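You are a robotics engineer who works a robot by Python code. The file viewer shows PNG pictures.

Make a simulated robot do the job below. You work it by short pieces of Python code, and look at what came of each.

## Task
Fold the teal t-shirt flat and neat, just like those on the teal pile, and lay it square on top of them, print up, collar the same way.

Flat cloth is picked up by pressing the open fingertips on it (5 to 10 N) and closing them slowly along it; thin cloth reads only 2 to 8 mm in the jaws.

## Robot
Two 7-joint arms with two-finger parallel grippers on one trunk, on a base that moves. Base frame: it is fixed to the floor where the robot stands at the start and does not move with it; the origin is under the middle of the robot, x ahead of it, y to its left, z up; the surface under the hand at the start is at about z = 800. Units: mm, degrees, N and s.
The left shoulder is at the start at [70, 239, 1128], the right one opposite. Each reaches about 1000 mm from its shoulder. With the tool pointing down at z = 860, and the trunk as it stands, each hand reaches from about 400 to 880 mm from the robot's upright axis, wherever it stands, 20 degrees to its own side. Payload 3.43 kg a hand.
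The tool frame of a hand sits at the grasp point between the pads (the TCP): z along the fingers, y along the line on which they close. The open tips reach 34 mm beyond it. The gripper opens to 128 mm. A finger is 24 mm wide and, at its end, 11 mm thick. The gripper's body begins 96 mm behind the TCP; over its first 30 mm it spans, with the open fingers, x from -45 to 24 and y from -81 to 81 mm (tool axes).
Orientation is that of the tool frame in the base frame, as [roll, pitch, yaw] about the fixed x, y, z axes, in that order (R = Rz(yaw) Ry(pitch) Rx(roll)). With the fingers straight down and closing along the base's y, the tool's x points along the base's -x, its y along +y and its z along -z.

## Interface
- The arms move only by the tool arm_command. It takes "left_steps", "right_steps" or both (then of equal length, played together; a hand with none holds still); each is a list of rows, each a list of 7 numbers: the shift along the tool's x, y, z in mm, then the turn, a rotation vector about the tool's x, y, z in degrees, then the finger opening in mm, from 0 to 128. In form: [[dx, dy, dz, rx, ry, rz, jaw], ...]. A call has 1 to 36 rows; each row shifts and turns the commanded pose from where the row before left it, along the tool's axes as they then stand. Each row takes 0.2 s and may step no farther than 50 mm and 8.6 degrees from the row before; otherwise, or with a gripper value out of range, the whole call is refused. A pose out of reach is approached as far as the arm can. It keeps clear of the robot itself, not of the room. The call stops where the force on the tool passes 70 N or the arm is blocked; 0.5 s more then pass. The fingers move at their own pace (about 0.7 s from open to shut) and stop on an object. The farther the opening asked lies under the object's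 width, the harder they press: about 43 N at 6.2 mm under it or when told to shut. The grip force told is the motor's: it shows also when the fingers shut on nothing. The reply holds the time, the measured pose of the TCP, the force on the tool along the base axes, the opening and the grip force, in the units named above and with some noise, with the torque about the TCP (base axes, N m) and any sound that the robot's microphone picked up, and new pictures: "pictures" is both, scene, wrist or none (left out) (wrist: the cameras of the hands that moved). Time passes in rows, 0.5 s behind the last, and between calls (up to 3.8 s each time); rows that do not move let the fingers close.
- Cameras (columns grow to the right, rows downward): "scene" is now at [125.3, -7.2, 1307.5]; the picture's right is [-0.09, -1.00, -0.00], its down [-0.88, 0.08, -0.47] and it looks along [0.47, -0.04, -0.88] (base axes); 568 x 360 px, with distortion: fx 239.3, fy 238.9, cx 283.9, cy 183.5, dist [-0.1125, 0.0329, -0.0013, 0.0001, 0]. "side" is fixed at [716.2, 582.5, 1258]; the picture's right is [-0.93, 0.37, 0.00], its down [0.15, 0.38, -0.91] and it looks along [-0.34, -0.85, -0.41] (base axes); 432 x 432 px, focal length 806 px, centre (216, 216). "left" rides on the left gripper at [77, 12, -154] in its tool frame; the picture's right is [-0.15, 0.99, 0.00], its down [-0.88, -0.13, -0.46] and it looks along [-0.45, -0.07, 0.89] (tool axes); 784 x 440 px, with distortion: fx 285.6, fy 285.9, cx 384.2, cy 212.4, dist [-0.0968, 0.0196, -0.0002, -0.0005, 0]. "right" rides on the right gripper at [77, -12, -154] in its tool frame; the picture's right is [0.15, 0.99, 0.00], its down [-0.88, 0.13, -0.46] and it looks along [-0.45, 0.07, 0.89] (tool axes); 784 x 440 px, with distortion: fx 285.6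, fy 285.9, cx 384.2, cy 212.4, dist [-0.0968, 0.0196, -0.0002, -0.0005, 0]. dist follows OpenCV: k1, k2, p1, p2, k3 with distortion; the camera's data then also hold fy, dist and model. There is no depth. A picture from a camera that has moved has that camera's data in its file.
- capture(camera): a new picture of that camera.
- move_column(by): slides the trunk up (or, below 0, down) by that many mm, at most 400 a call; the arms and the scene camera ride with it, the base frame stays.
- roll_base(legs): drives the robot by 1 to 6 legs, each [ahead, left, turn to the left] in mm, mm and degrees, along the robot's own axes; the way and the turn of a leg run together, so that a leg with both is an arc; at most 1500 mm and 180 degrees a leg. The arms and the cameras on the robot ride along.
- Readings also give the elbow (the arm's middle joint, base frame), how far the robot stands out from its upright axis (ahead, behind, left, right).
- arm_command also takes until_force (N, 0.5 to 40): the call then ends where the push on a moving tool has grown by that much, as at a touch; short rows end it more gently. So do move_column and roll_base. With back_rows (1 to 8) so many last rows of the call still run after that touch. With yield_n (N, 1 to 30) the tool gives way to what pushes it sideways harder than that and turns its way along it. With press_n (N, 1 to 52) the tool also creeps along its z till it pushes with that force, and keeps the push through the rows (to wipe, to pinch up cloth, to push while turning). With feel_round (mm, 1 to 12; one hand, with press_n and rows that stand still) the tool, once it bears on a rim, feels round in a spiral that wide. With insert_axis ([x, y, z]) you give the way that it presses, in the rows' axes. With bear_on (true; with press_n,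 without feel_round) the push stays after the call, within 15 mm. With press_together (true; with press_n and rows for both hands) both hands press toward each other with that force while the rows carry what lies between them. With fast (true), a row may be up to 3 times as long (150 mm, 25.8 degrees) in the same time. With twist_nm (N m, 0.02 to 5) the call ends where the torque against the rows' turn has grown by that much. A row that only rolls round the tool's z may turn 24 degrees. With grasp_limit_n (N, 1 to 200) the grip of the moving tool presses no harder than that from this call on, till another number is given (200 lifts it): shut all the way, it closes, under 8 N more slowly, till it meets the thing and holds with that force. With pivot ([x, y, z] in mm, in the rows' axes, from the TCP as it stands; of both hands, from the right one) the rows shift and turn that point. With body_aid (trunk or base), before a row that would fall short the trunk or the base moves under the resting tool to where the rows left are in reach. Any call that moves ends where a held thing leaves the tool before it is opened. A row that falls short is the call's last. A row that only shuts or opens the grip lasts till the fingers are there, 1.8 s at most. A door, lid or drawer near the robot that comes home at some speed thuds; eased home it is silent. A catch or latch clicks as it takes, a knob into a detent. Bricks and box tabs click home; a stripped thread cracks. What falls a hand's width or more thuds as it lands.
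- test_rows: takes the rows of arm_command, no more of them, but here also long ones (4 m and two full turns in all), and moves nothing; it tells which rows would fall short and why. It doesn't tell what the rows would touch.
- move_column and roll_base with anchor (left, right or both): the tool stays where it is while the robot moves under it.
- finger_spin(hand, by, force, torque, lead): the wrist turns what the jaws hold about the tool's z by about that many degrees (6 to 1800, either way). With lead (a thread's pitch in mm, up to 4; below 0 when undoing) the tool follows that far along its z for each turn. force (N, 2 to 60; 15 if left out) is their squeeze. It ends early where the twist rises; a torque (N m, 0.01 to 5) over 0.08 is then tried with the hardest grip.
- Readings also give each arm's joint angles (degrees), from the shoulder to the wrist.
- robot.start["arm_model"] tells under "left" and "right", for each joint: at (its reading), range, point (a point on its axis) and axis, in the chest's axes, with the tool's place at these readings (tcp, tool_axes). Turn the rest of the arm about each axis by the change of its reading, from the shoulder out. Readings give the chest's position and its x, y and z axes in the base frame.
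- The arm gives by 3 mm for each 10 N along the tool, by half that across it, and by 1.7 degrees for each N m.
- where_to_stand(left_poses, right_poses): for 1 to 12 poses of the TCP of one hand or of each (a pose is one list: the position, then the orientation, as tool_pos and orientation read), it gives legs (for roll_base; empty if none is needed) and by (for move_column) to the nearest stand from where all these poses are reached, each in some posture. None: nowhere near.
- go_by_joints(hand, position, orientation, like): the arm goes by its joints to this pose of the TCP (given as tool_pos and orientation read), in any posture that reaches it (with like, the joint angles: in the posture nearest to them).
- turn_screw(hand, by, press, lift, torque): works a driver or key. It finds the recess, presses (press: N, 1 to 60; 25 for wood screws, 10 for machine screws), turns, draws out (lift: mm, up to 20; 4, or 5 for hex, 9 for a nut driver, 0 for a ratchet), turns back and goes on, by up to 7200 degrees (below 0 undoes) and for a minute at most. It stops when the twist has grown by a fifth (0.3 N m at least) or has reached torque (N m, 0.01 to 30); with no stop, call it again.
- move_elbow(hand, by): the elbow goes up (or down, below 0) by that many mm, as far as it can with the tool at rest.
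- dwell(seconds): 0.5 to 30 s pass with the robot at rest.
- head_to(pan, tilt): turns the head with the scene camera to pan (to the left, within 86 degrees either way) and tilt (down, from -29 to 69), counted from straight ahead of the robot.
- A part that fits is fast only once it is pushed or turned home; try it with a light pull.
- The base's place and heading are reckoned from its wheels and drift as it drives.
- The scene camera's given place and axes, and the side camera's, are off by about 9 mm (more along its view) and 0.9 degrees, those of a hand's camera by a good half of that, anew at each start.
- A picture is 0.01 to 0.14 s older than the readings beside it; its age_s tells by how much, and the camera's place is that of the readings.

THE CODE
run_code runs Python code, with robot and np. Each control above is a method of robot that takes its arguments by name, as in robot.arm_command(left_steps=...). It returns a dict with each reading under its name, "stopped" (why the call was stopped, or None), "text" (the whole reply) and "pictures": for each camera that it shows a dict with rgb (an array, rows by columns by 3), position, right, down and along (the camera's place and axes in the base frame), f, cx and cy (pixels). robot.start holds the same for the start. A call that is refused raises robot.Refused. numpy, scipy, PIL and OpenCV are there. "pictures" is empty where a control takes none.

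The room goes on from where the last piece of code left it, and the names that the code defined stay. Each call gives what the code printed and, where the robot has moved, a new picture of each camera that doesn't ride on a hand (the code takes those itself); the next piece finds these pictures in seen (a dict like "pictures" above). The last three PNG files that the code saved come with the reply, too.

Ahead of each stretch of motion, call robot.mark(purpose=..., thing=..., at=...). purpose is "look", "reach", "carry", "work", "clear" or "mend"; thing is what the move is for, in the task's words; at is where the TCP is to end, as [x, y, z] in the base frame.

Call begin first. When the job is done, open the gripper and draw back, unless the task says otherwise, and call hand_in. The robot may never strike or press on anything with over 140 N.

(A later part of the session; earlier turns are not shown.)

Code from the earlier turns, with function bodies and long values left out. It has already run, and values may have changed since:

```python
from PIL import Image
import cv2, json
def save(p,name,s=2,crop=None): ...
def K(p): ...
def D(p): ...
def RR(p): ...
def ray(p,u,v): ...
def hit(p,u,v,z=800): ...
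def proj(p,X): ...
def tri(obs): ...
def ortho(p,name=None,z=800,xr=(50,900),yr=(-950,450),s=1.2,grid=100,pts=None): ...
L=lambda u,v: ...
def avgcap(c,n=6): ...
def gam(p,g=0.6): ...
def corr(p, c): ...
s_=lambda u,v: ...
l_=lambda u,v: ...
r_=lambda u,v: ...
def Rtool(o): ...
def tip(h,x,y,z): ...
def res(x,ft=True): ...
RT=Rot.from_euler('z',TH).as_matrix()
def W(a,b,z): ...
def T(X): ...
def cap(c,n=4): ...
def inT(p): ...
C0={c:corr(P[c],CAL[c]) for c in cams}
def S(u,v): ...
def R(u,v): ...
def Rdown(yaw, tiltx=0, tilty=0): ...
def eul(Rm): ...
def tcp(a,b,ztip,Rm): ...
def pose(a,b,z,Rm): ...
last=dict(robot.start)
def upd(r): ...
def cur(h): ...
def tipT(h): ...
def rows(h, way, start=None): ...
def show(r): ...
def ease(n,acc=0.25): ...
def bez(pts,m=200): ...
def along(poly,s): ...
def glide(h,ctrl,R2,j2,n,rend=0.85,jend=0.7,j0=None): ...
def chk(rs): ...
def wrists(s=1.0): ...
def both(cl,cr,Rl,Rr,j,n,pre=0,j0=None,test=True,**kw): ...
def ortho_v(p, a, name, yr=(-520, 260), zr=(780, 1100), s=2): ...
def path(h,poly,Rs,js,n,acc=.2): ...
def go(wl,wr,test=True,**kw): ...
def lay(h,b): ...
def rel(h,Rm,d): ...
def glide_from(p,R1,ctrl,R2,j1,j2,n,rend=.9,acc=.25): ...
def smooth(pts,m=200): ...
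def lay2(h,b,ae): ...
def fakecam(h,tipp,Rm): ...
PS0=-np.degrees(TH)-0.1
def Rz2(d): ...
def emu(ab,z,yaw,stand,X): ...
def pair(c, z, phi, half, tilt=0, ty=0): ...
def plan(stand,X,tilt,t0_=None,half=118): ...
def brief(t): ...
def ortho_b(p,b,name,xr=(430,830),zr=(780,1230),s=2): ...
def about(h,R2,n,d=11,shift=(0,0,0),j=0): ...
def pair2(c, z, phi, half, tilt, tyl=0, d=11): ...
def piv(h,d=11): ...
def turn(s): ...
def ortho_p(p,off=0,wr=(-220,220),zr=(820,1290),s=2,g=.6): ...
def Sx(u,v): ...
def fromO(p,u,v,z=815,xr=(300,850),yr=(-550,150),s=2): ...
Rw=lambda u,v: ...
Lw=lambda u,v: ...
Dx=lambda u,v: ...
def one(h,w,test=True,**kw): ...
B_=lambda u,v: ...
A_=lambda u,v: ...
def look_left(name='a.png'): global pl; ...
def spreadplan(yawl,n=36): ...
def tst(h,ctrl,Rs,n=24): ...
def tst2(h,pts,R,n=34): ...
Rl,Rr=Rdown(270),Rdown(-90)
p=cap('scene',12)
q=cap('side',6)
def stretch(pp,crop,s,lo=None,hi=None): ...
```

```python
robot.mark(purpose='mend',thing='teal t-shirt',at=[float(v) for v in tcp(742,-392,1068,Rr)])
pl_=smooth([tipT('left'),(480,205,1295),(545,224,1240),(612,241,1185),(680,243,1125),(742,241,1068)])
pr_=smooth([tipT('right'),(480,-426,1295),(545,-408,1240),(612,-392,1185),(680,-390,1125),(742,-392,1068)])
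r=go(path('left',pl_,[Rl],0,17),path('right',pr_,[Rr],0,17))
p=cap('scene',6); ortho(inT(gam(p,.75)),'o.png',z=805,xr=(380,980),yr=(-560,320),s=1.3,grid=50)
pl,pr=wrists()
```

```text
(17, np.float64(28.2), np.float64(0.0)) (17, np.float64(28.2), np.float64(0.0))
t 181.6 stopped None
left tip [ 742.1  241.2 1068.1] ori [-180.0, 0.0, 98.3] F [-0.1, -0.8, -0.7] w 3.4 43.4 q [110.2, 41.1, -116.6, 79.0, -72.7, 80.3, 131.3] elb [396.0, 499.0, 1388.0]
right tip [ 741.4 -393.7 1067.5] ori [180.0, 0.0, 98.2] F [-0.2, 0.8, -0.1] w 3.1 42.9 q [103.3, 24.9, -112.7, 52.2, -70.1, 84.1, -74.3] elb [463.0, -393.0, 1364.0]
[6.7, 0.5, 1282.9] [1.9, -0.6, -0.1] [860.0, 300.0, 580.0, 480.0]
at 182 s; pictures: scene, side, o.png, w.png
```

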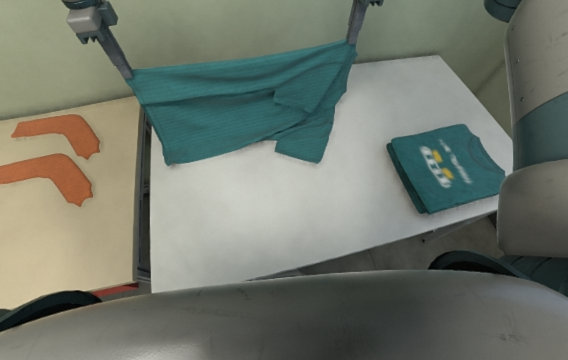

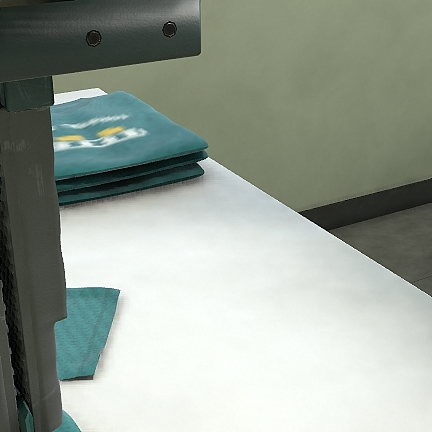

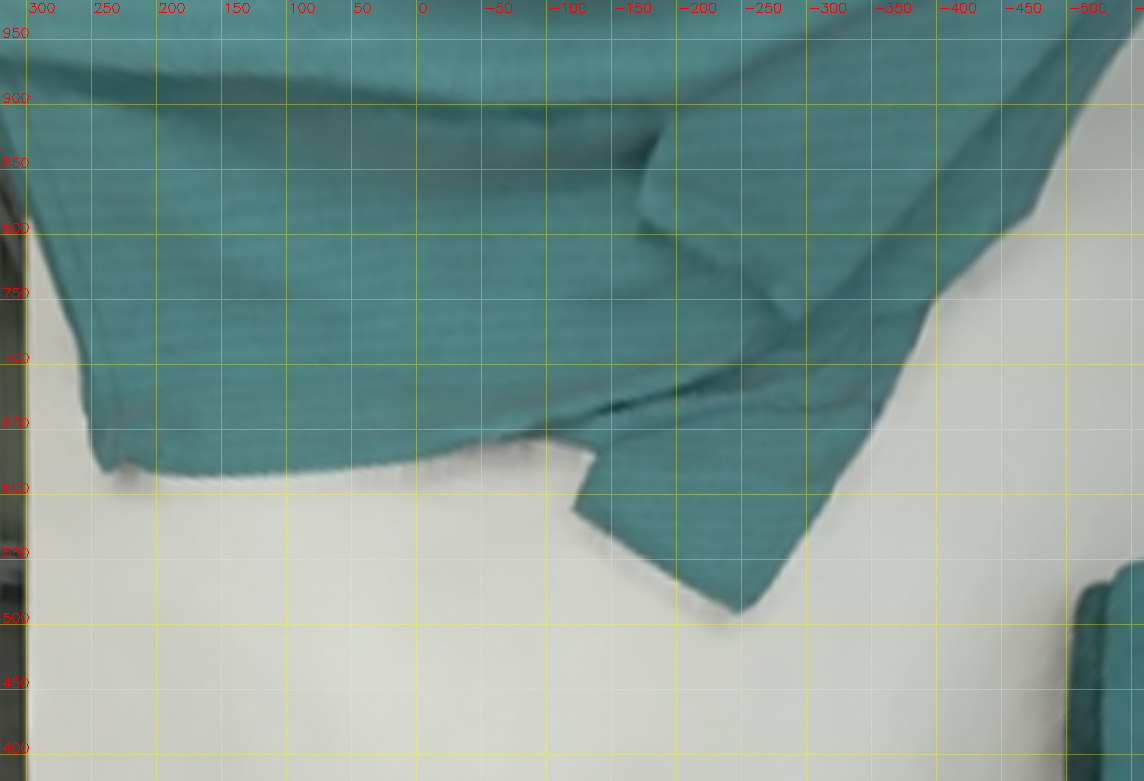

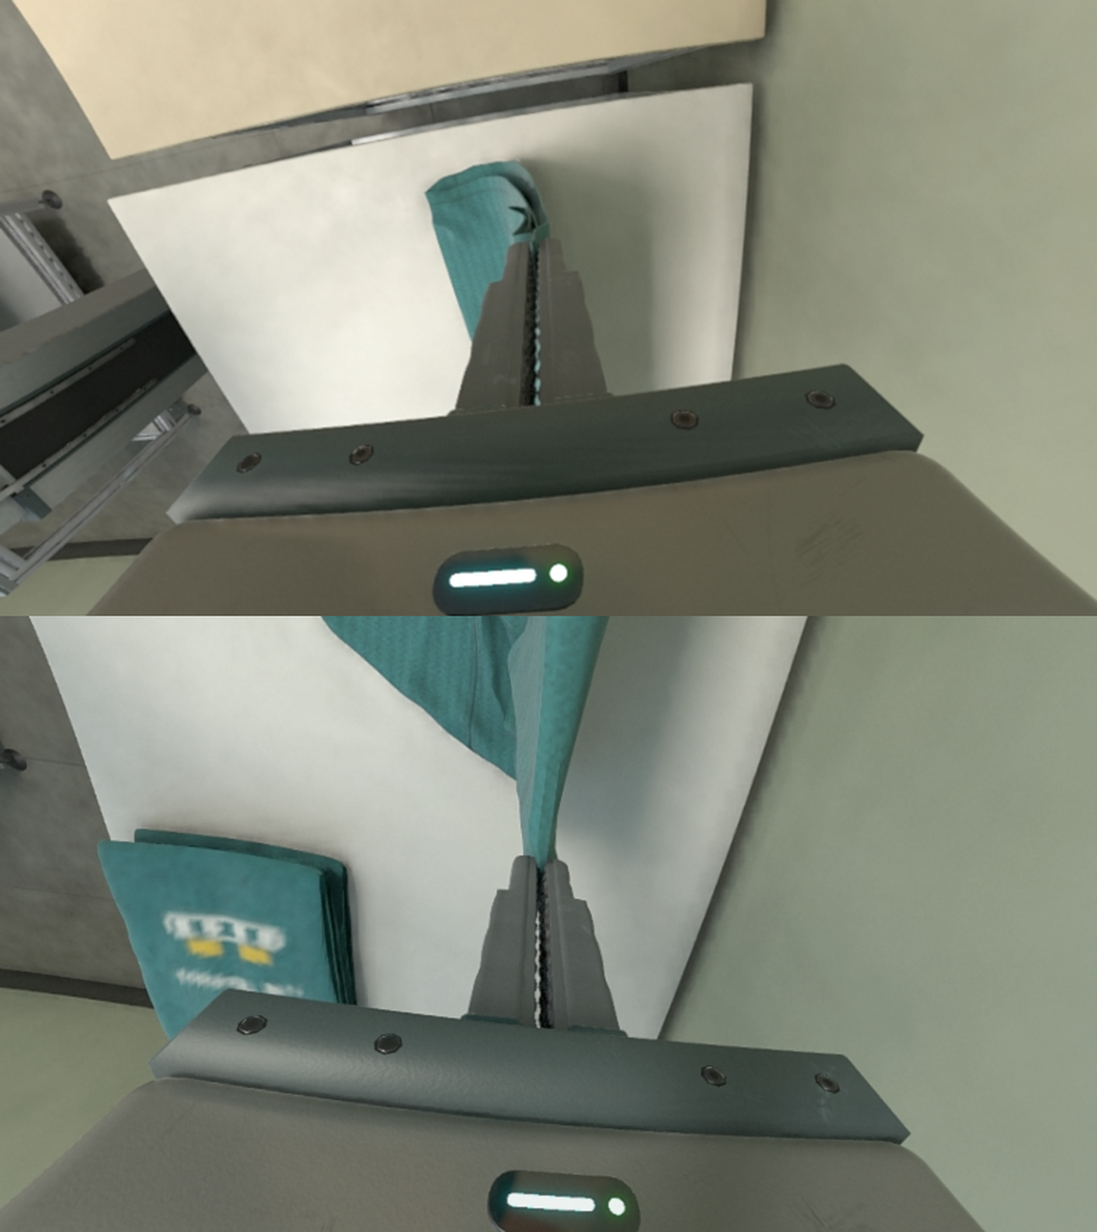

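```python
robot.mark(purpose='mend',thing='teal t-shirt',at=[float(v) for v in tcp(503,-392,814,Rr)])
pl_=smooth([tipT('left'),(708,241,1045),(665,241,990),(617,241,927),(555,241,866),(494,241,814)])
pr_=smooth([tipT('right'),(710,-393,1045),(668,-393,990),(622,-393,927),(563,-393,866),(503,-393,814)])
r=go(path('left',pl_,[Rl],0,17),path('right',pr_,[Rr],0,17))
p=cap('scene',6); ortho(inT(gam(p,.75)),'o.png',z=810,xr=(380,880),yr=(-560,320),s=1.3,grid=50)
q=cap('side',3); save(gam(q,.7),'d.png',2)
pl,pr=wrists()
```

```text
(17, np.float64(26.3), np.float64(0.0)) (17, np.float64(25.8), np.float64(0.0))
t 186.6 stopped None
left tip [494.4 241.6 813.8] ori [179.9, 0.0, 97.9] F [-0.3, -0.2, -0.3] w 3.4 43.7 q [84.5, 56.7, -118.6, 122.2, -112.2, 64.1, 169.3] elb [327.0, 582.0, 1243.0]
right tip [ 502.  -393.1  814.9] ori [180.0, 0.0, 98.2] F [0.2, 0.8, 0.2] w 3.1 42.9 q [90.9, 48.5, -123.8, 104.8, -99.0, 57.8, -39.4] elb [374.0, -542.0, 1270.0]
[4.9, 0.1, 1283.5] [1.9, -0.6, -0.1] [620.0, 300.0, 660.0, 630.0]
at 187 s; pictures: scene, side, o.png, d.png, w.png
```

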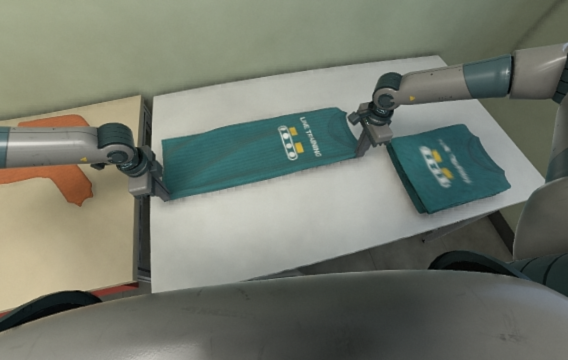

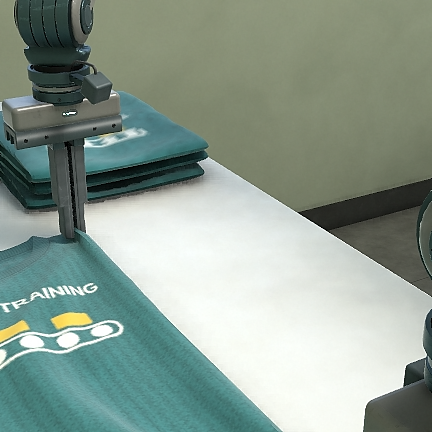

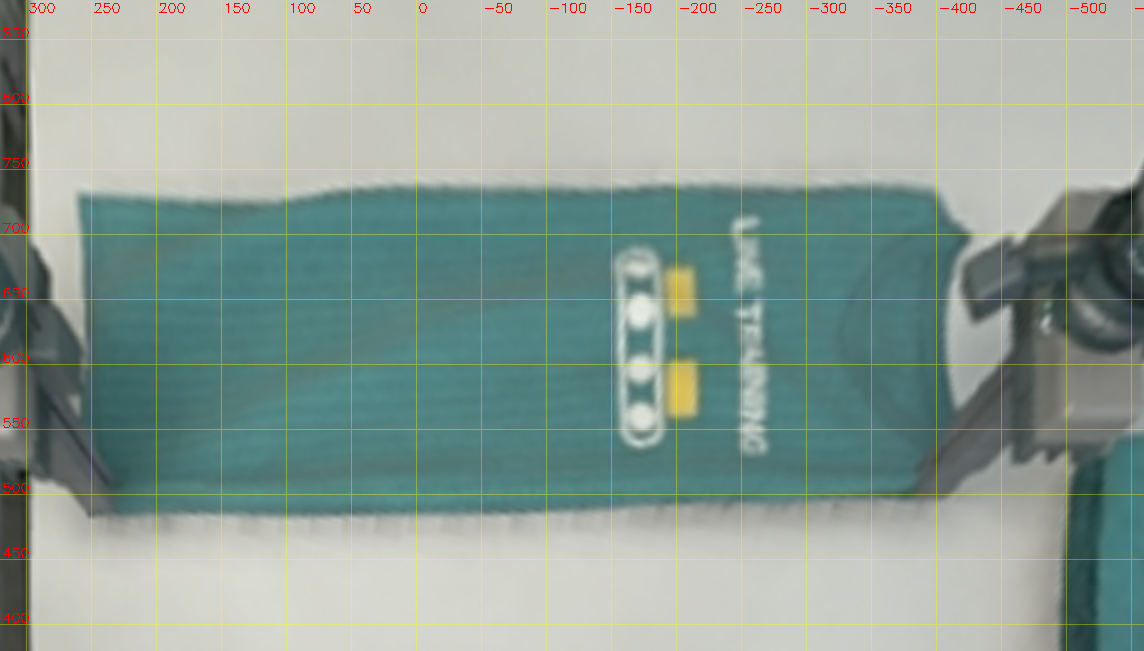

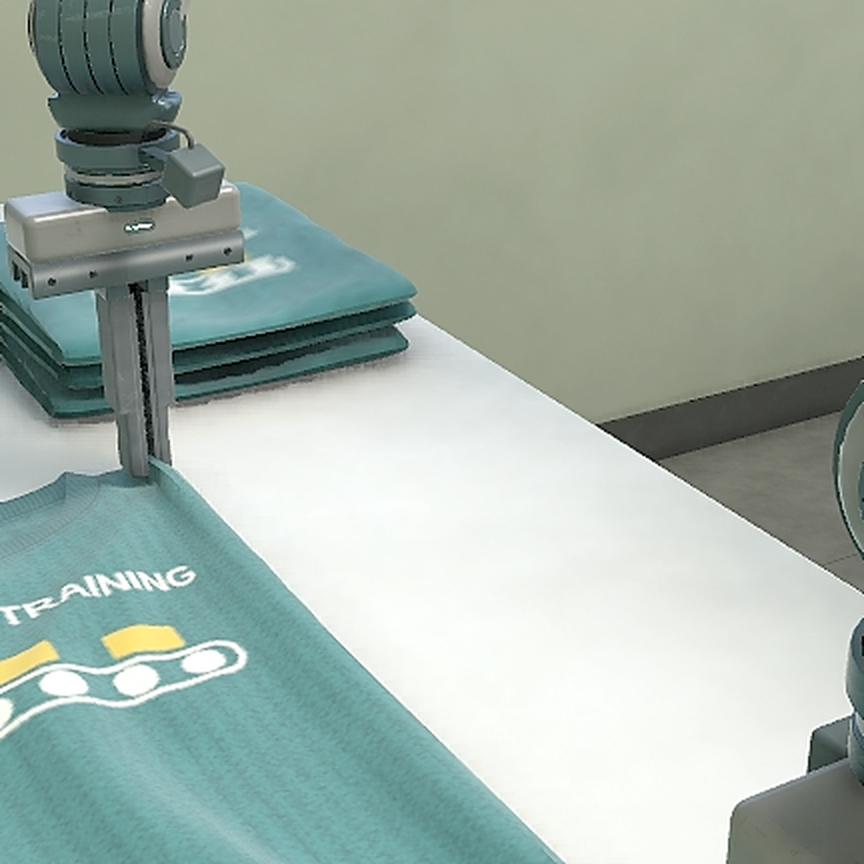

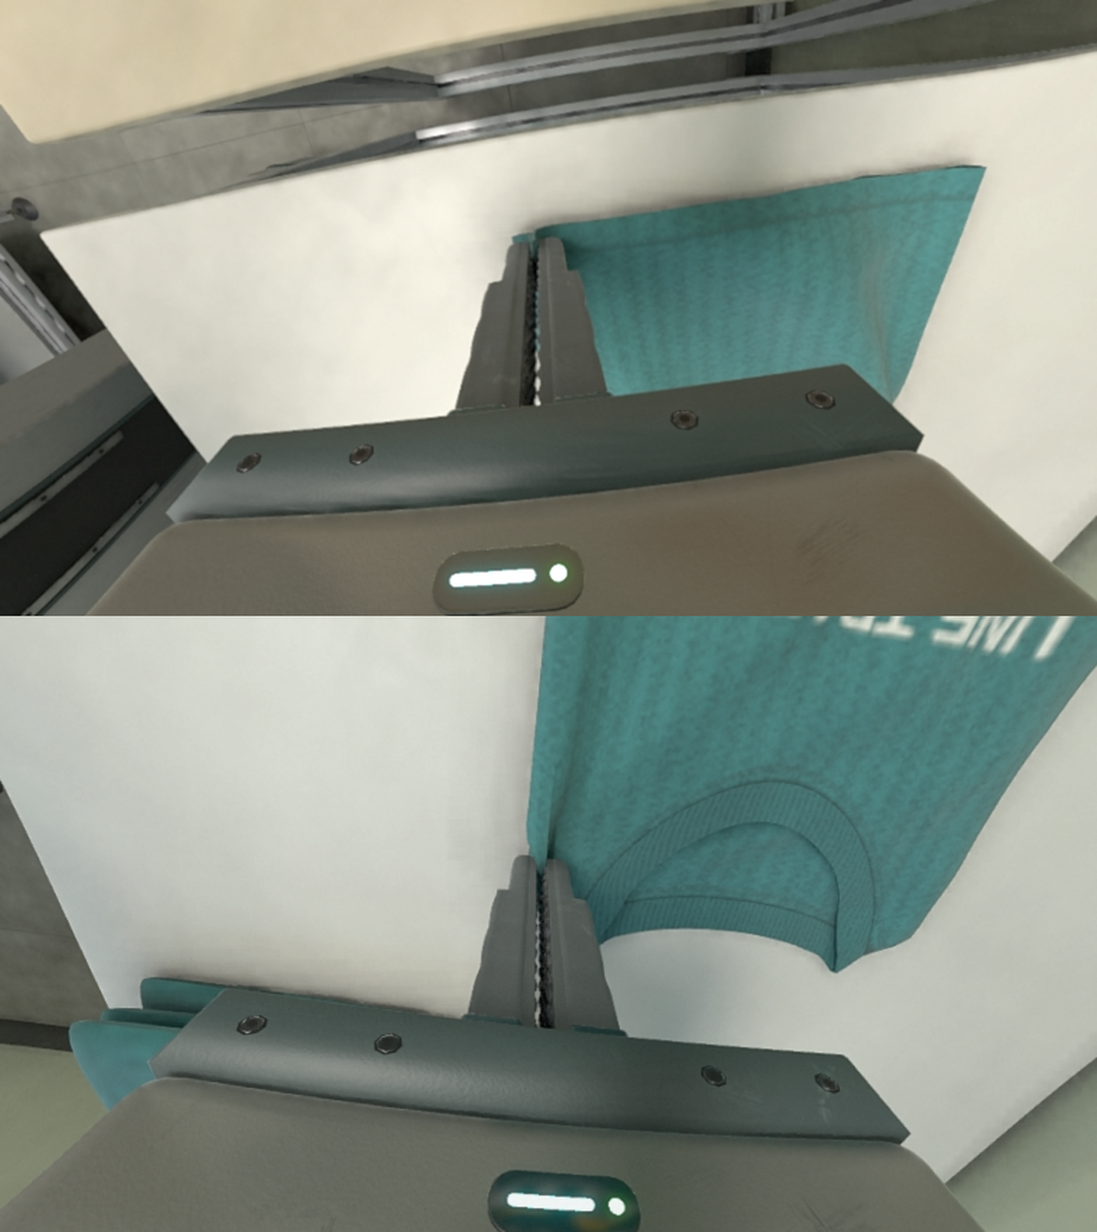

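```python
robot.mark(purpose='mend',thing='teal t-shirt',at=[float(v) for v in tcp(473,-392,812,Rr)])
r=both([(472,240,812)],[(473,-392,812)],Rl,Rr,0,4,j0=0)
p=cap('scene',6); ortho(inT(gam(p,.75)),'o.png',z=812,xr=(380,880),yr=(-560,320),s=1.3,grid=50)
q=cap('side',3); save(gam(q,.7),'d.png',2)
pl,pr=cap('left',3),cap('right',3)
a=ortho(inT(gam(pl,.8)),None,z=810,xr=(420,780),yr=(100,300),s=2.2,grid=50)
b=ortho(inT(gam(pr,.8)),None,z=810,xr=(420,780),yr=(-480,-230),s=2.2,grid=50)
Image.fromarray(np.hstack([a,b])).save('w.png')
```

```text
(4, np.float64(7.5), np.float64(0.1)) (4, np.float64(9.7), np.float64(0.0))
t 187.7 stopped None
left tip [472.5 239.5 811.8] ori [179.9, 0.0, 97.9] F [0.7, 0.0, -0.2] w 3.4 42.6 q [80.6, 58.2, -115.1, 125.6, -115.2, 66.8, 171.8] elb [316.0, 587.9, 1229.0]
right tip [ 473.6 -391.7  812. ] ori [179.9, 0.0, 98.2] F [0.4, 0.4, 0.8] w 3.1 42.7 q [90.7, 50.9, -124.6, 109.8, -102.7, 57.9, -35.7] elb [361.0, -555.0, 1268.0]
[4.5, -0.0, 1282.8] [1.9, -0.6, -0.1] [590.0, 300.0, 670.0, 640.0]
at 188 s; pictures: scene, side, o.png, d.png, w.png
```

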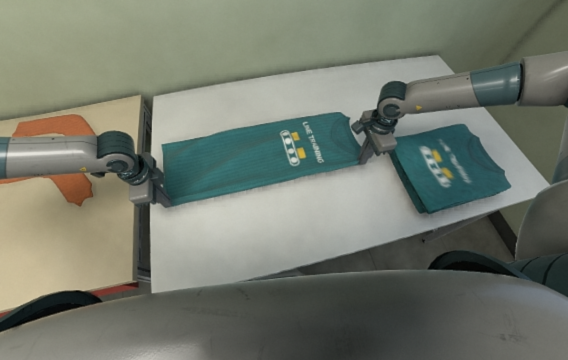

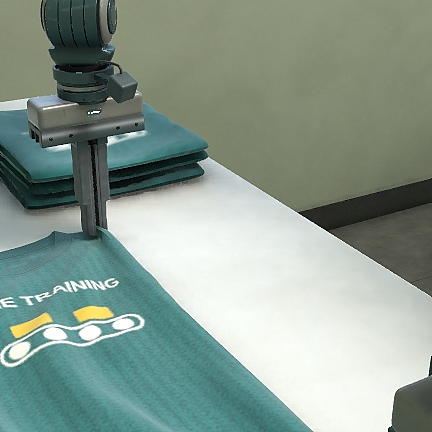

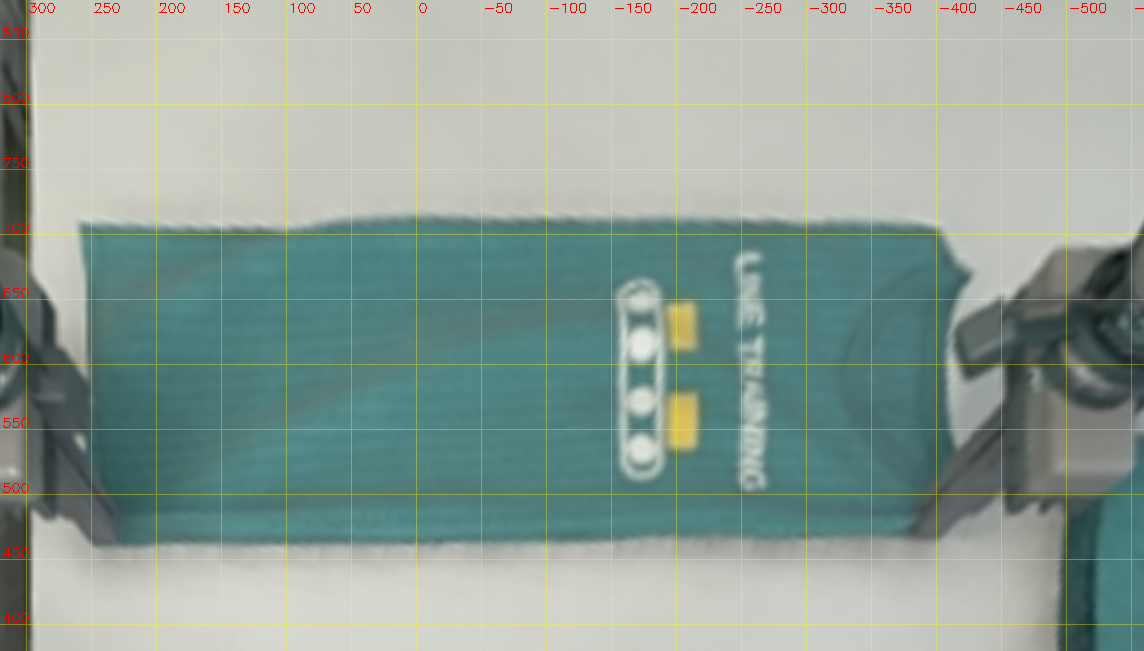

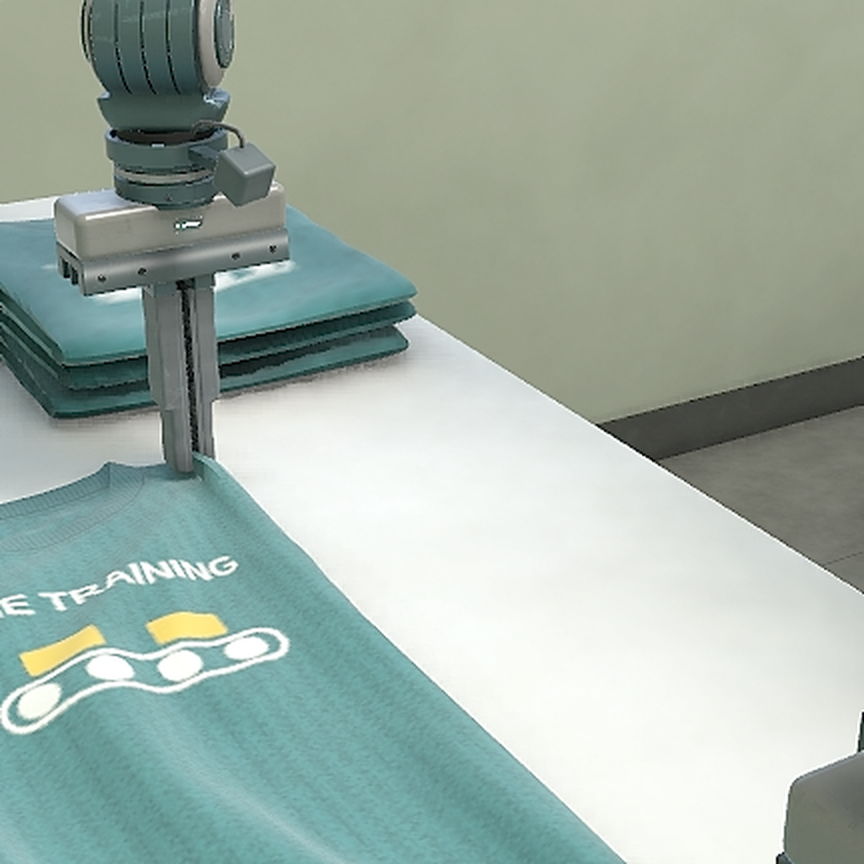

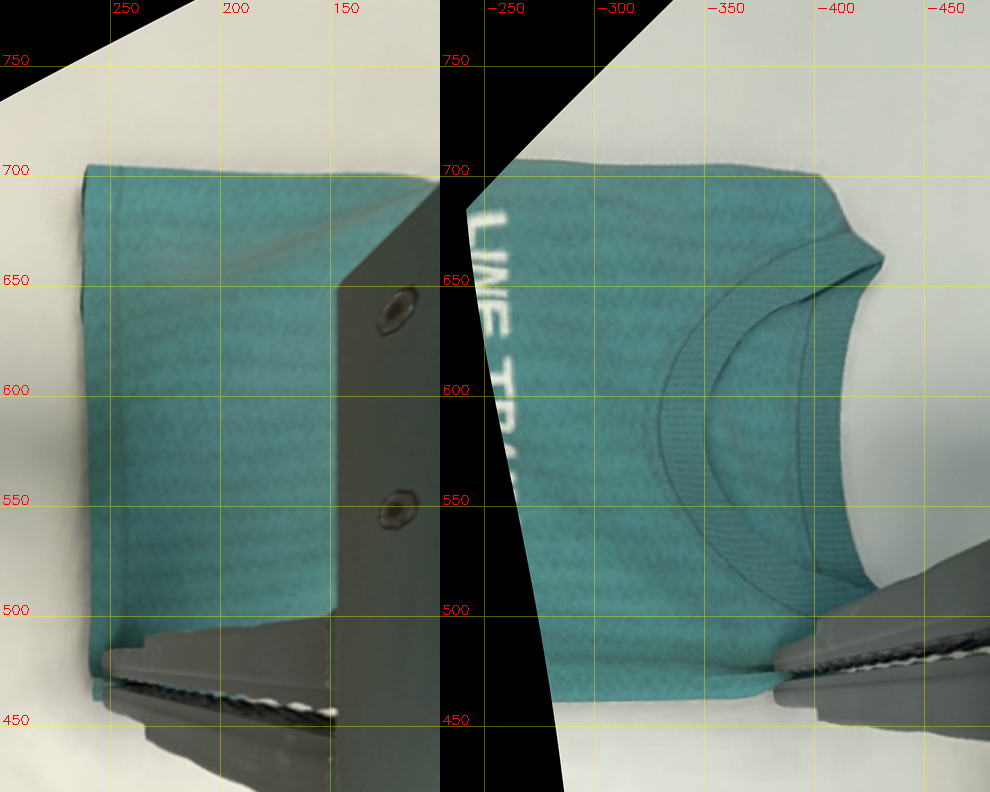

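```python
print(PS0)
def fin(c,b,z,tilt,half=63,out=0,d=11,yaw=0):
    # the two pinches on a line along a (turned by yaw), left far and right near, cameras outward; z is the pinch height
    u=np.array([np.cos(np.radians(yaw)),np.sin(np.radians(yaw))]); cc=np.array([c,b],float)
    Rl_,Rr_=Rdown(180+yaw,-tilt,-out),Rdown(yaw,tilt,-out)
    return (np.r_[cc+half*u,z]+d*(RT.T@Rl_[:,2]),Rl_,0),(np.r_[cc-half*u,z]+d*(RT.T@Rr_[:,2]),Rr_,0)
def finE(c,b,z,tilt,stand,X=0,**k):
    q,yw=emu((c,b),z,0,stand,X); return fin(q[0],q[1],q[2],tilt,yaw=yw,**k)
def tw(seq):
    wl=[(tipT('left')+[0,0,90],cur('left')[1],0)]+[s[0] for s in seq]; wr=[(tipT('right')+[0,0,90],cur('right')[1],0)]+[s[1] for s in seq]
    return robot.test_rows(left_steps=rows('left',wl),right_steps=rows('right',wr))['text'][:520]
for out in (0,8):
    print('here',out,tw([fin(579,-70,900,0,half=120,out=out),fin(579,-70,880,0,out=out),fin(579,-70,813,0,out=out),fin(579,-70,1000,0,out=out),fin(540,-70,1260,0,out=out)]))
print(RT.T@Rdown(0,30,-8)[:,2],RT.T@Rdown(180,-30,-8)[:,2])
```

```text
-8.280896177578672
here 0 every row is in reach
here 8 every row is in reach
[ 0.1 -0.5 -0.9] [-0.1 -0.5 -0.9]
at 188 s; pictures: scene, side
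```

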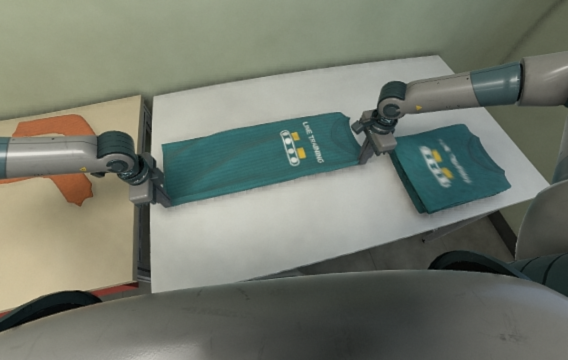

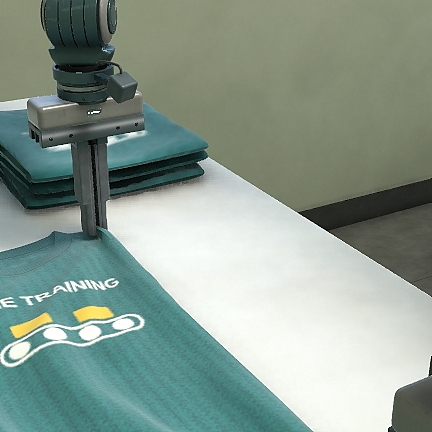

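```python
for half in (30,45,55):
    print('half',half,tw([fin(579,-70,900,0,half=120),fin(579,-70,880,0,half=half),fin(579,-70,813,0,half=half)])[:330])
pre=[fin(579,-70,900,0,half=120),fin(579,-70,880,0),fin(540,-70,1255,0)]
for stand in [(-70,-320,-35),(-70,-400,-25),(-60,-480,-15),(-50,-550,-8),(-70,-450,-30)]:
    seq=pre+[finE(384,-880,1255,30,stand),finE(384,-780,1150,30,stand),finE(384,-640,1000,30,stand),finE(384,-505,880,30,stand),finE(384,-450,930,30,stand)]
    print(stand,tw(seq)[:420])
```

```text
half 30 every row is in reach
half 45 every row is in reach
half 55 every row is in reach
(-70, -320, -35) every row is in reach
(-70, -400, -25) every row is in reach
(-60, -480, -15) every row is in reach
(-50, -550, -8) every row is in reach
(-70, -450, -30) right hand would fall short: row 8, 9 (row 8: the arm would meet the robot's body; short by 4.0 mm and 0.0 degrees; no clear posture reaches the last pose from here; it does with the base 0.0 mm ahead and 100.0 to the left; it does with the tool turned by [13.0, 7.0, 0.0] degrees about the base axes; with body_aid the robot looks for a place from which the rows are in reach)
at 188 s; pictures: scene, side
```

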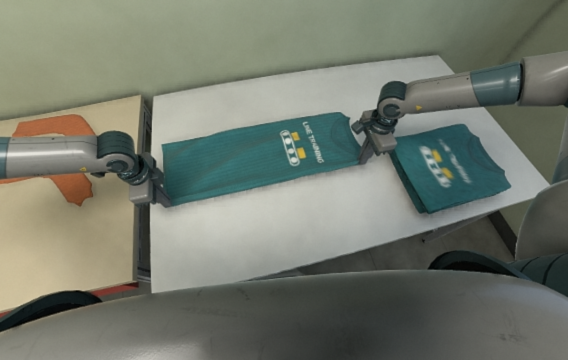

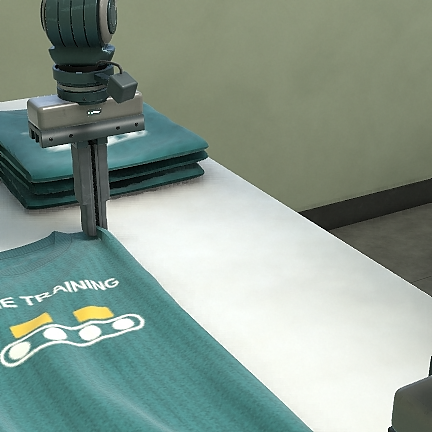

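```python
am=robot.start['arm_model']
print(am['left'].keys() if isinstance(am['left'],dict) else type(am['left']))
print(am['left'])
print([k for k in last.keys()])
```

```text
dict_keys(['at', 'range', 'point', 'axis', 'slides', 'tcp', 'tool_axes'])
{'at': [115.14, 36.94, -96.49, 96.95, -69.13, 96.25, -119.95], 'range': [[-66.0, 170.0], [-23.0, 147.0], [-147.0, 147.0], [2.0, 144.0], [-164.0, 164.0], [-115.0, 115.0], [-172.0, 172.0]], 'point': [[65.6, 163.9, 0.5], [65.6, 240.0, 0.5], [158.4, 317.3, 44.5], [394.2, 471.6, 152.1], [473.4, 395.2, 175.8], [587.0, 198.1, 201.3], [587.2, 198.1, 146.3]], 'axis': [[0.0, -1.0, 0.0005], [-0.4284, 0.0005, 0.9036], [-0.7222, -0.6011, -0.3421], [0.3643, 0.0898, -0.927], [-0.4962, 0.861, -0.1116], [0.8661, 0.4998, 0.0045], [-0.0053, 0.0001, 1.0]], 'slides': [False, False, False, False, False, False, False], 'tcp': [588.2, 198.1, -34.7], 'tool_axes': [[-1.0, -0.0005, -0.0053], [-0.0005, 1.0, -0.0001], [0.0053, -0.0001, -1.0]]}
['stopped', 'text', 'time', 'left_tool_pos', 'left_orientation', 'left_contact_force', 'left_moment', 'left_width', 'left_grasp_force', 'left_joint angles', 'left_elbow', 'right_tool_pos', 'right_orientation', 'right_contact_force', 'right_moment', 'right_width', 'right_grasp_force', 'right_joint angles', 'right_elbow', 'trunk travel left (down, up)', 'robot x, y, heading', 'stands out', 'chest position', 'chest axes', 'head pan, tilt', 'pictures', 'arm_model', "left joints allow a turn about the tool's z of", "right joints allow a turn about the tool's z of", 'left_mean force', 'right_mean force']
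at 188 s; pictures: none, as the robot has not moved
```

```python
(hl,Rl2,_),(hr,Rr2,_)=fin(578,-70,895,0,half=72,out=8)
robot.mark(purpose='reach',thing='teal t-shirt',at=[float(v) for v in tcp(*hr,Rr2)])
wl=rel('left',Rl,(-8,0,0)); wl=[(q_,Rdown(270-1.5*i),j) for i,(q_,_,j) in enumerate(wl)]
wr=rel('right',Rr,(-12,0,0))
wl+=glide_from(wl[-1][0],wl[-1][1],[(470,235,920),(690,60,935),hl],Rl2,46,52,15,rend=.85,acc=.15)
wr+=glide_from(wr[-1][0],Rr,[(460,-390,920),(470,-200,935),hr],Rr2,46,52,15,rend=.85,acc=.15)
r=go(wl,wr)
p=cap('scene',6); ortho(inT(gam(p,.75)),'o.png',z=812,xr=(380,880),yr=(-560,320),s=1.3,grid=50)
q=cap('side',3); save(gam(q,.7),'d.png',2)
pl,pr=cap('left',3),cap('right',3)
a=ortho(inT(gam(pl,.8)),None,z=812,xr=(580,760),yr=(-440,300),s=1.5,grid=50)
b=ortho(inT(gam(pr,.8)),None,z=812,xr=(400,580),yr=(-440,300),s=1.5,grid=50)
Image.fromarray(np.vstack([a,b])).save('w.png')
```

```text
(19, np.float64(32.1), np.float64(7.9)) (19, np.float64(28.2), np.float64(8.3))
t 192.1 stopped None
left tip [650.1 -69.5 882.6] ori [-179.8, 8.2, 8.7] F [-0.1, 0.5, -0.3] w 52.4 0.1 q [85.9, 11.3, -104.5, 70.7, -81.2, 77.4, 66.6] elb [495.0, 292.0, 1244.0]
right tip [509.  -69.1 882.7] ori [-179.8, 7.7, -172.2] F [0.1, 0.7, 0.0] w 52.1 0.1 q [96.3, 11.5, -119.1, 112.5, -104.0, 62.9, -83.0] elb [495.0, -297.0, 1314.0]
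[6.2, -0.0, 1282.2] [1.9, -0.6, -0.1] [780.0, 300.0, 370.0, 370.0]
at 192 s; pictures: scene, side, o.png, d.png, w.png
```

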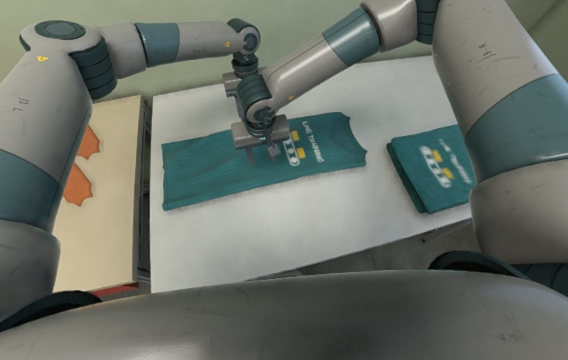

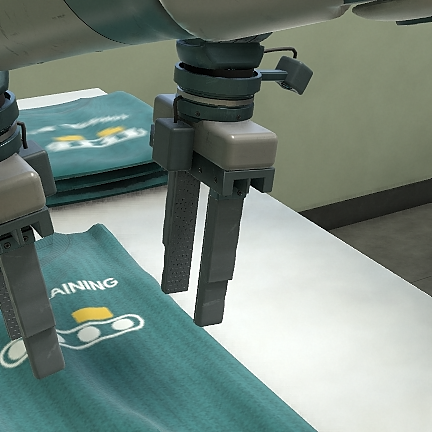

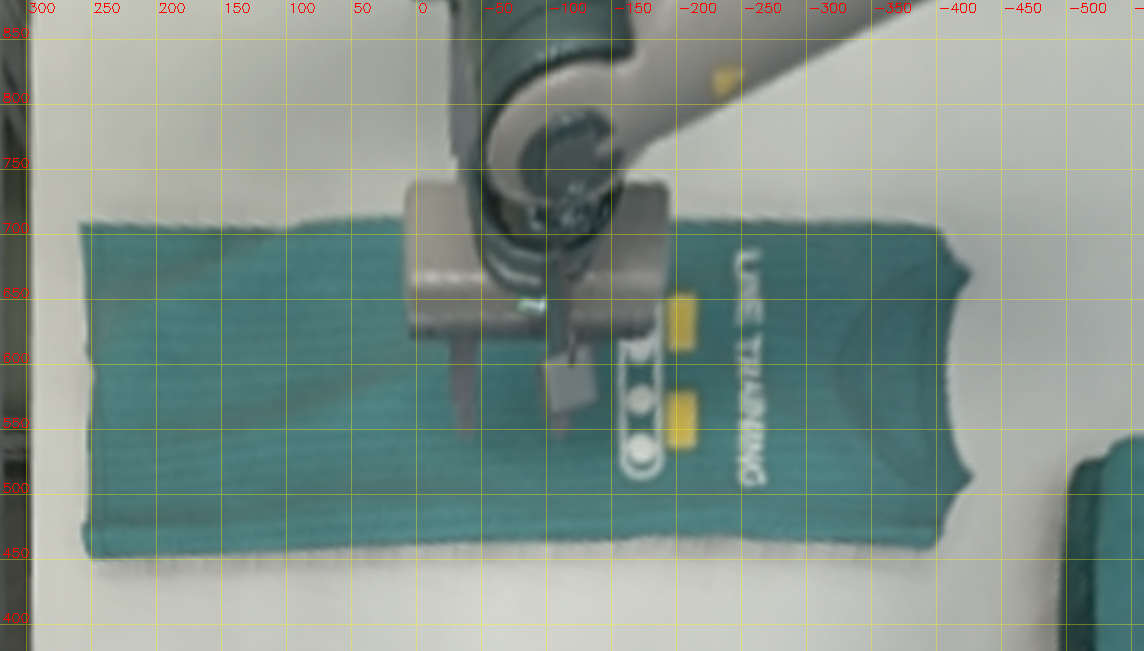

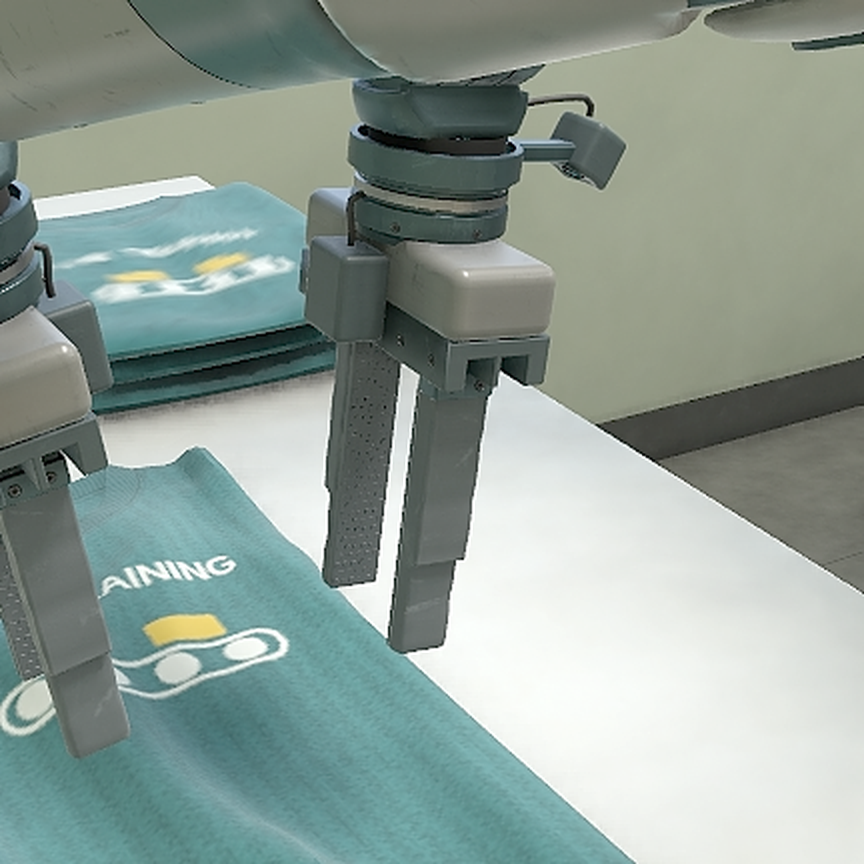

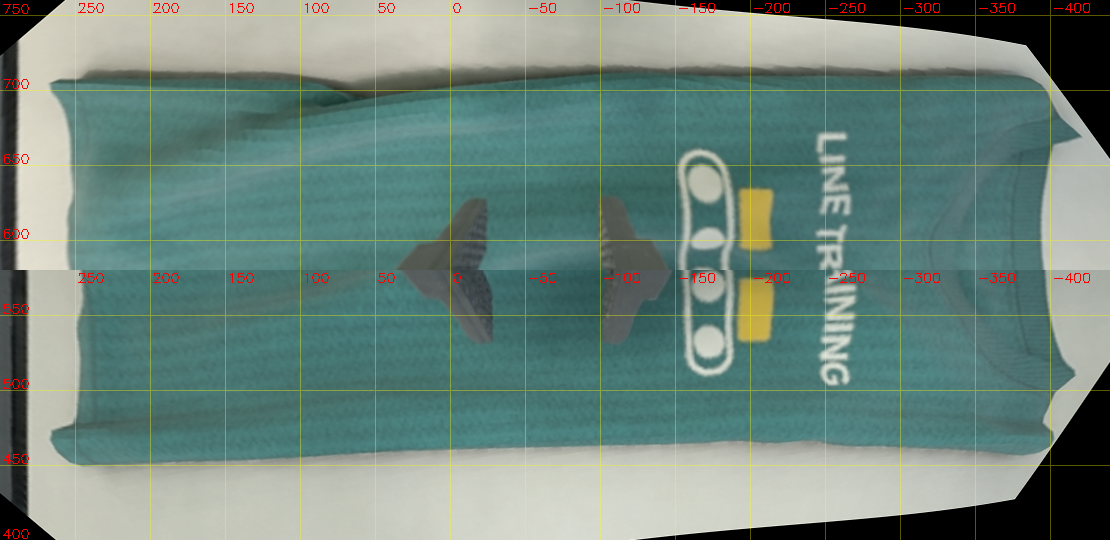

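```python
def topview(pp,z,xr,yr,s=2): return ortho(inT(pp),None,z=z,xr=xr,yr=yr,s=s,grid=0).astype(np.float32)
xr,yr=(480,700),(-300,-130)
zs=np.arange(800,842,1.5); cs=[]
def nrm(im):
    g=im.mean(2); g=cv2.GaussianBlur(g,(0,0),1.5); m=cv2.GaussianBlur(g,(0,0),12); v=np.sqrt(cv2.GaussianBlur((g-m)**2,(0,0),12))+3; return (g-m)/v
for z in zs:
    A,B=nrm(topview(pl,z,xr,yr)),nrm(topview(pr,z,xr,yr)); cs.append(cv2.GaussianBlur(A*B,(0,0),10))
cs=np.array(cs); zb=zs[cs.argmax(0)]
for bb in (-170,-205,-255):
    print(bb,[(a_,zb[int((xr[1]-a_)*2),int((yr[1]-bb)*2)]) for a_ in range(510,680,15)])
Image.fromarray(np.vstack([gam(pl,.8)['rgb'],gam(pr,.8)['rgb']])).resize((int(784*1.4),int(880*1.4)),Image.LANCZOS).save('w.png')
```

```text
-170 [(510, np.float64(800.0)), (525, np.float64(810.5)), (540, np.float64(810.5)), (555, np.float64(812.0)), (570, np.float64(812.0)), (585, np.float64(810.5)), (600, np.float64(815.0)), (615, np.float64(824.0)), (630, np.float64(834.5)), (645, np.float64(837.5)), (660, np.float64(837.5)), (675, np.float64(837.5))]
-205 [(510, np.float64(836.0)), (525, np.float64(810.5)), (540, np.float64(810.5)), (555, np.float64(818.0)), (570, np.float64(815.0)), (585, np.float64(813.5)), (600, np.float64(821.0)), (615, np.float64(825.5)), (630, np.float64(822.5)), (645, np.float64(824.0)), (660, np.float64(825.5)), (675, np.float64(834.5))]
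-255 [(510, np.float64(812.0)), (525, np.float64(812.0)), (540, np.float64(800.0)), (555, np.float64(819.5)), (570, np.float64(819.5)), (585, np.float64(828.5)), (600, np.float64(815.0)), (615, np.float64(816.5)), (630, np.float64(816.5)), (645, np.float64(825.5)), (660, np.float64(819.5)), (675, np.float64(819.5))]
at 192 s; pictures: w.png
```

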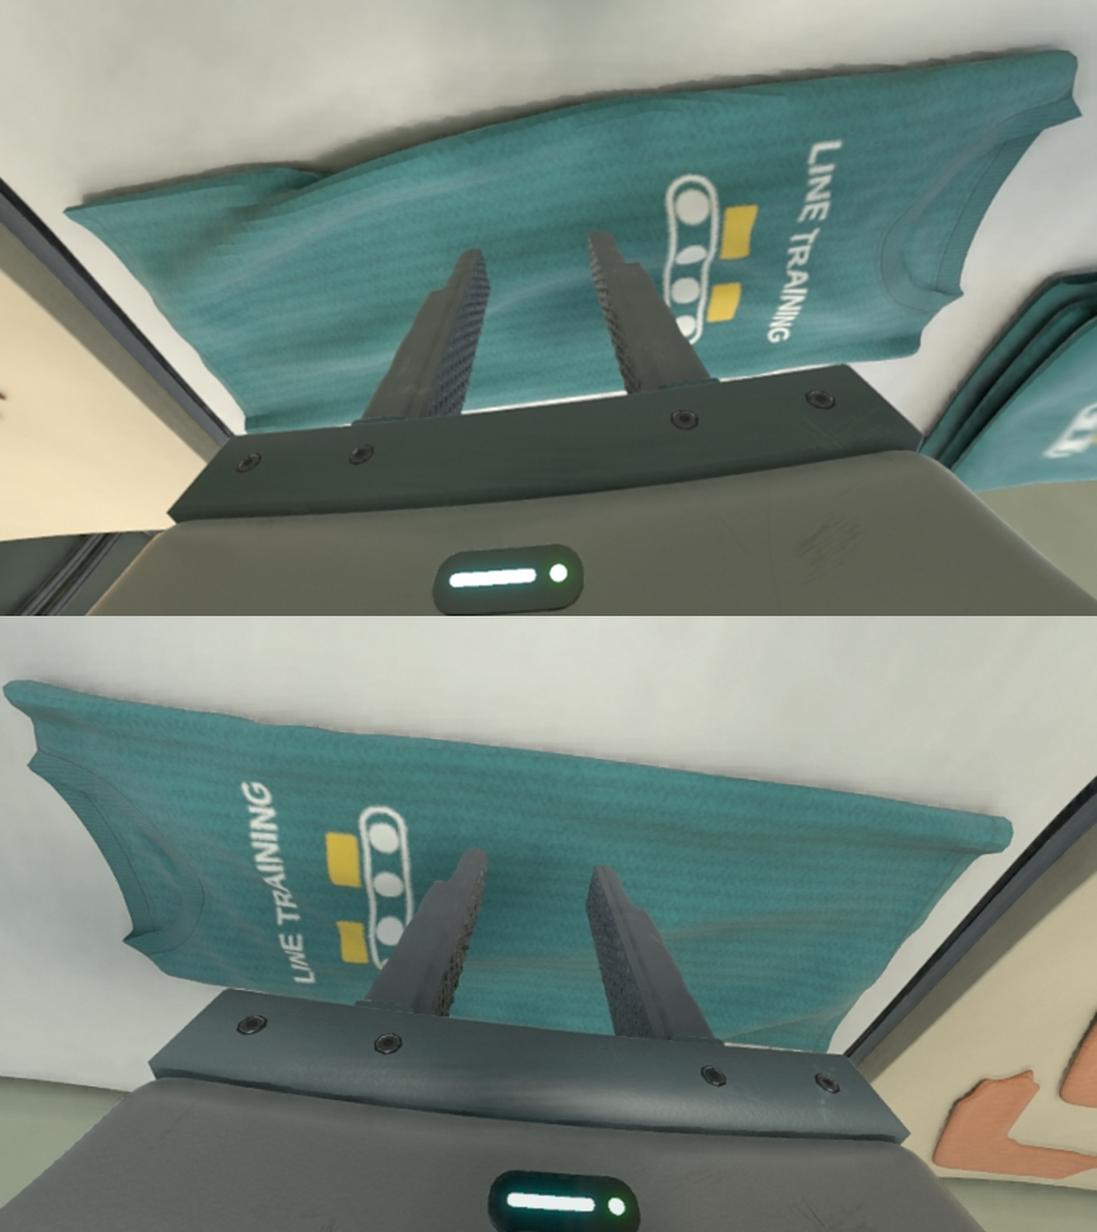

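```python
robot.mark(purpose='reach',thing='teal t-shirt',at=[float(v) for v in tcp(523,-69,804,Rr2)])
r=both([(650,-69,813)],[(522,-69,813)],Rl2,Rr2,52,5,j0=52)
st=[[0,0,0,0,0,0,52]]*7+[[0,0,0,0,0,0,j] for j in (45,38,31,24,17,10,3,0,0)]
r=upd(robot.arm_command(left_steps=st,right_steps=st,press_n=8)); show(r)
pl,pr=wrists(); q=cap('side',3); save(gam(q,.7),'d.png',2)
```

```text
(5, np.float64(18.6), np.float64(0.2)) (5, np.float64(18.9), np.float64(0.2))
t 193.7 stopped None
left tip [649.9 -69.  813.6] ori [179.6, 8.1, 8.1] F [0.0, 0.2, 0.8] w 52.4 0.1 q [80.2, 9.8, -106.0, 66.0, -84.3, 72.9, 63.6] elb [490.0, 282.0, 1201.0]
right tip [521.5 -69.3 812.7] ori [179.9, 8.2, -171.6] F [0.0, 0.6, 0.4] w 52.1 0.1 q [89.3, 10.3, -122.2, 106.1, -110.6, 59.7, -84.4] elb [496.0, -289.0, 1260.0]
[6.2, 0.1, 1282.2] [1.9, -0.6, -0.1] [780.0, 300.0, 360.0, 360.0]
t 197.9 stopped None
left tip [648.7 -69.5 805.6] ori [179.7, 7.7, 7.9] F [-0.2, -0.5, 7.9] w 5.3 31.8 q [79.5, 9.4, -106.4, 65.4, -84.9, 72.3, 63.4] elb [489.0, 279.0, 1196.0]
right tip [523.8 -68.7 805.7] ori [179.8, 8.0, -171.7] F [-0.4, 0.6, 8.0] w 3.4 43.2 q [88.4, 10.1, -122.3, 104.7, -110.5, 59.3, -85.3] elb [496.0, -287.0, 1253.0]
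[4.4, -0.0, 1282.1] [1.9, -0.6, -0.1] [780.0, 300.0, 360.0, 360.0]
at 198 s; pictures: scene, side, w.png, d.png
```

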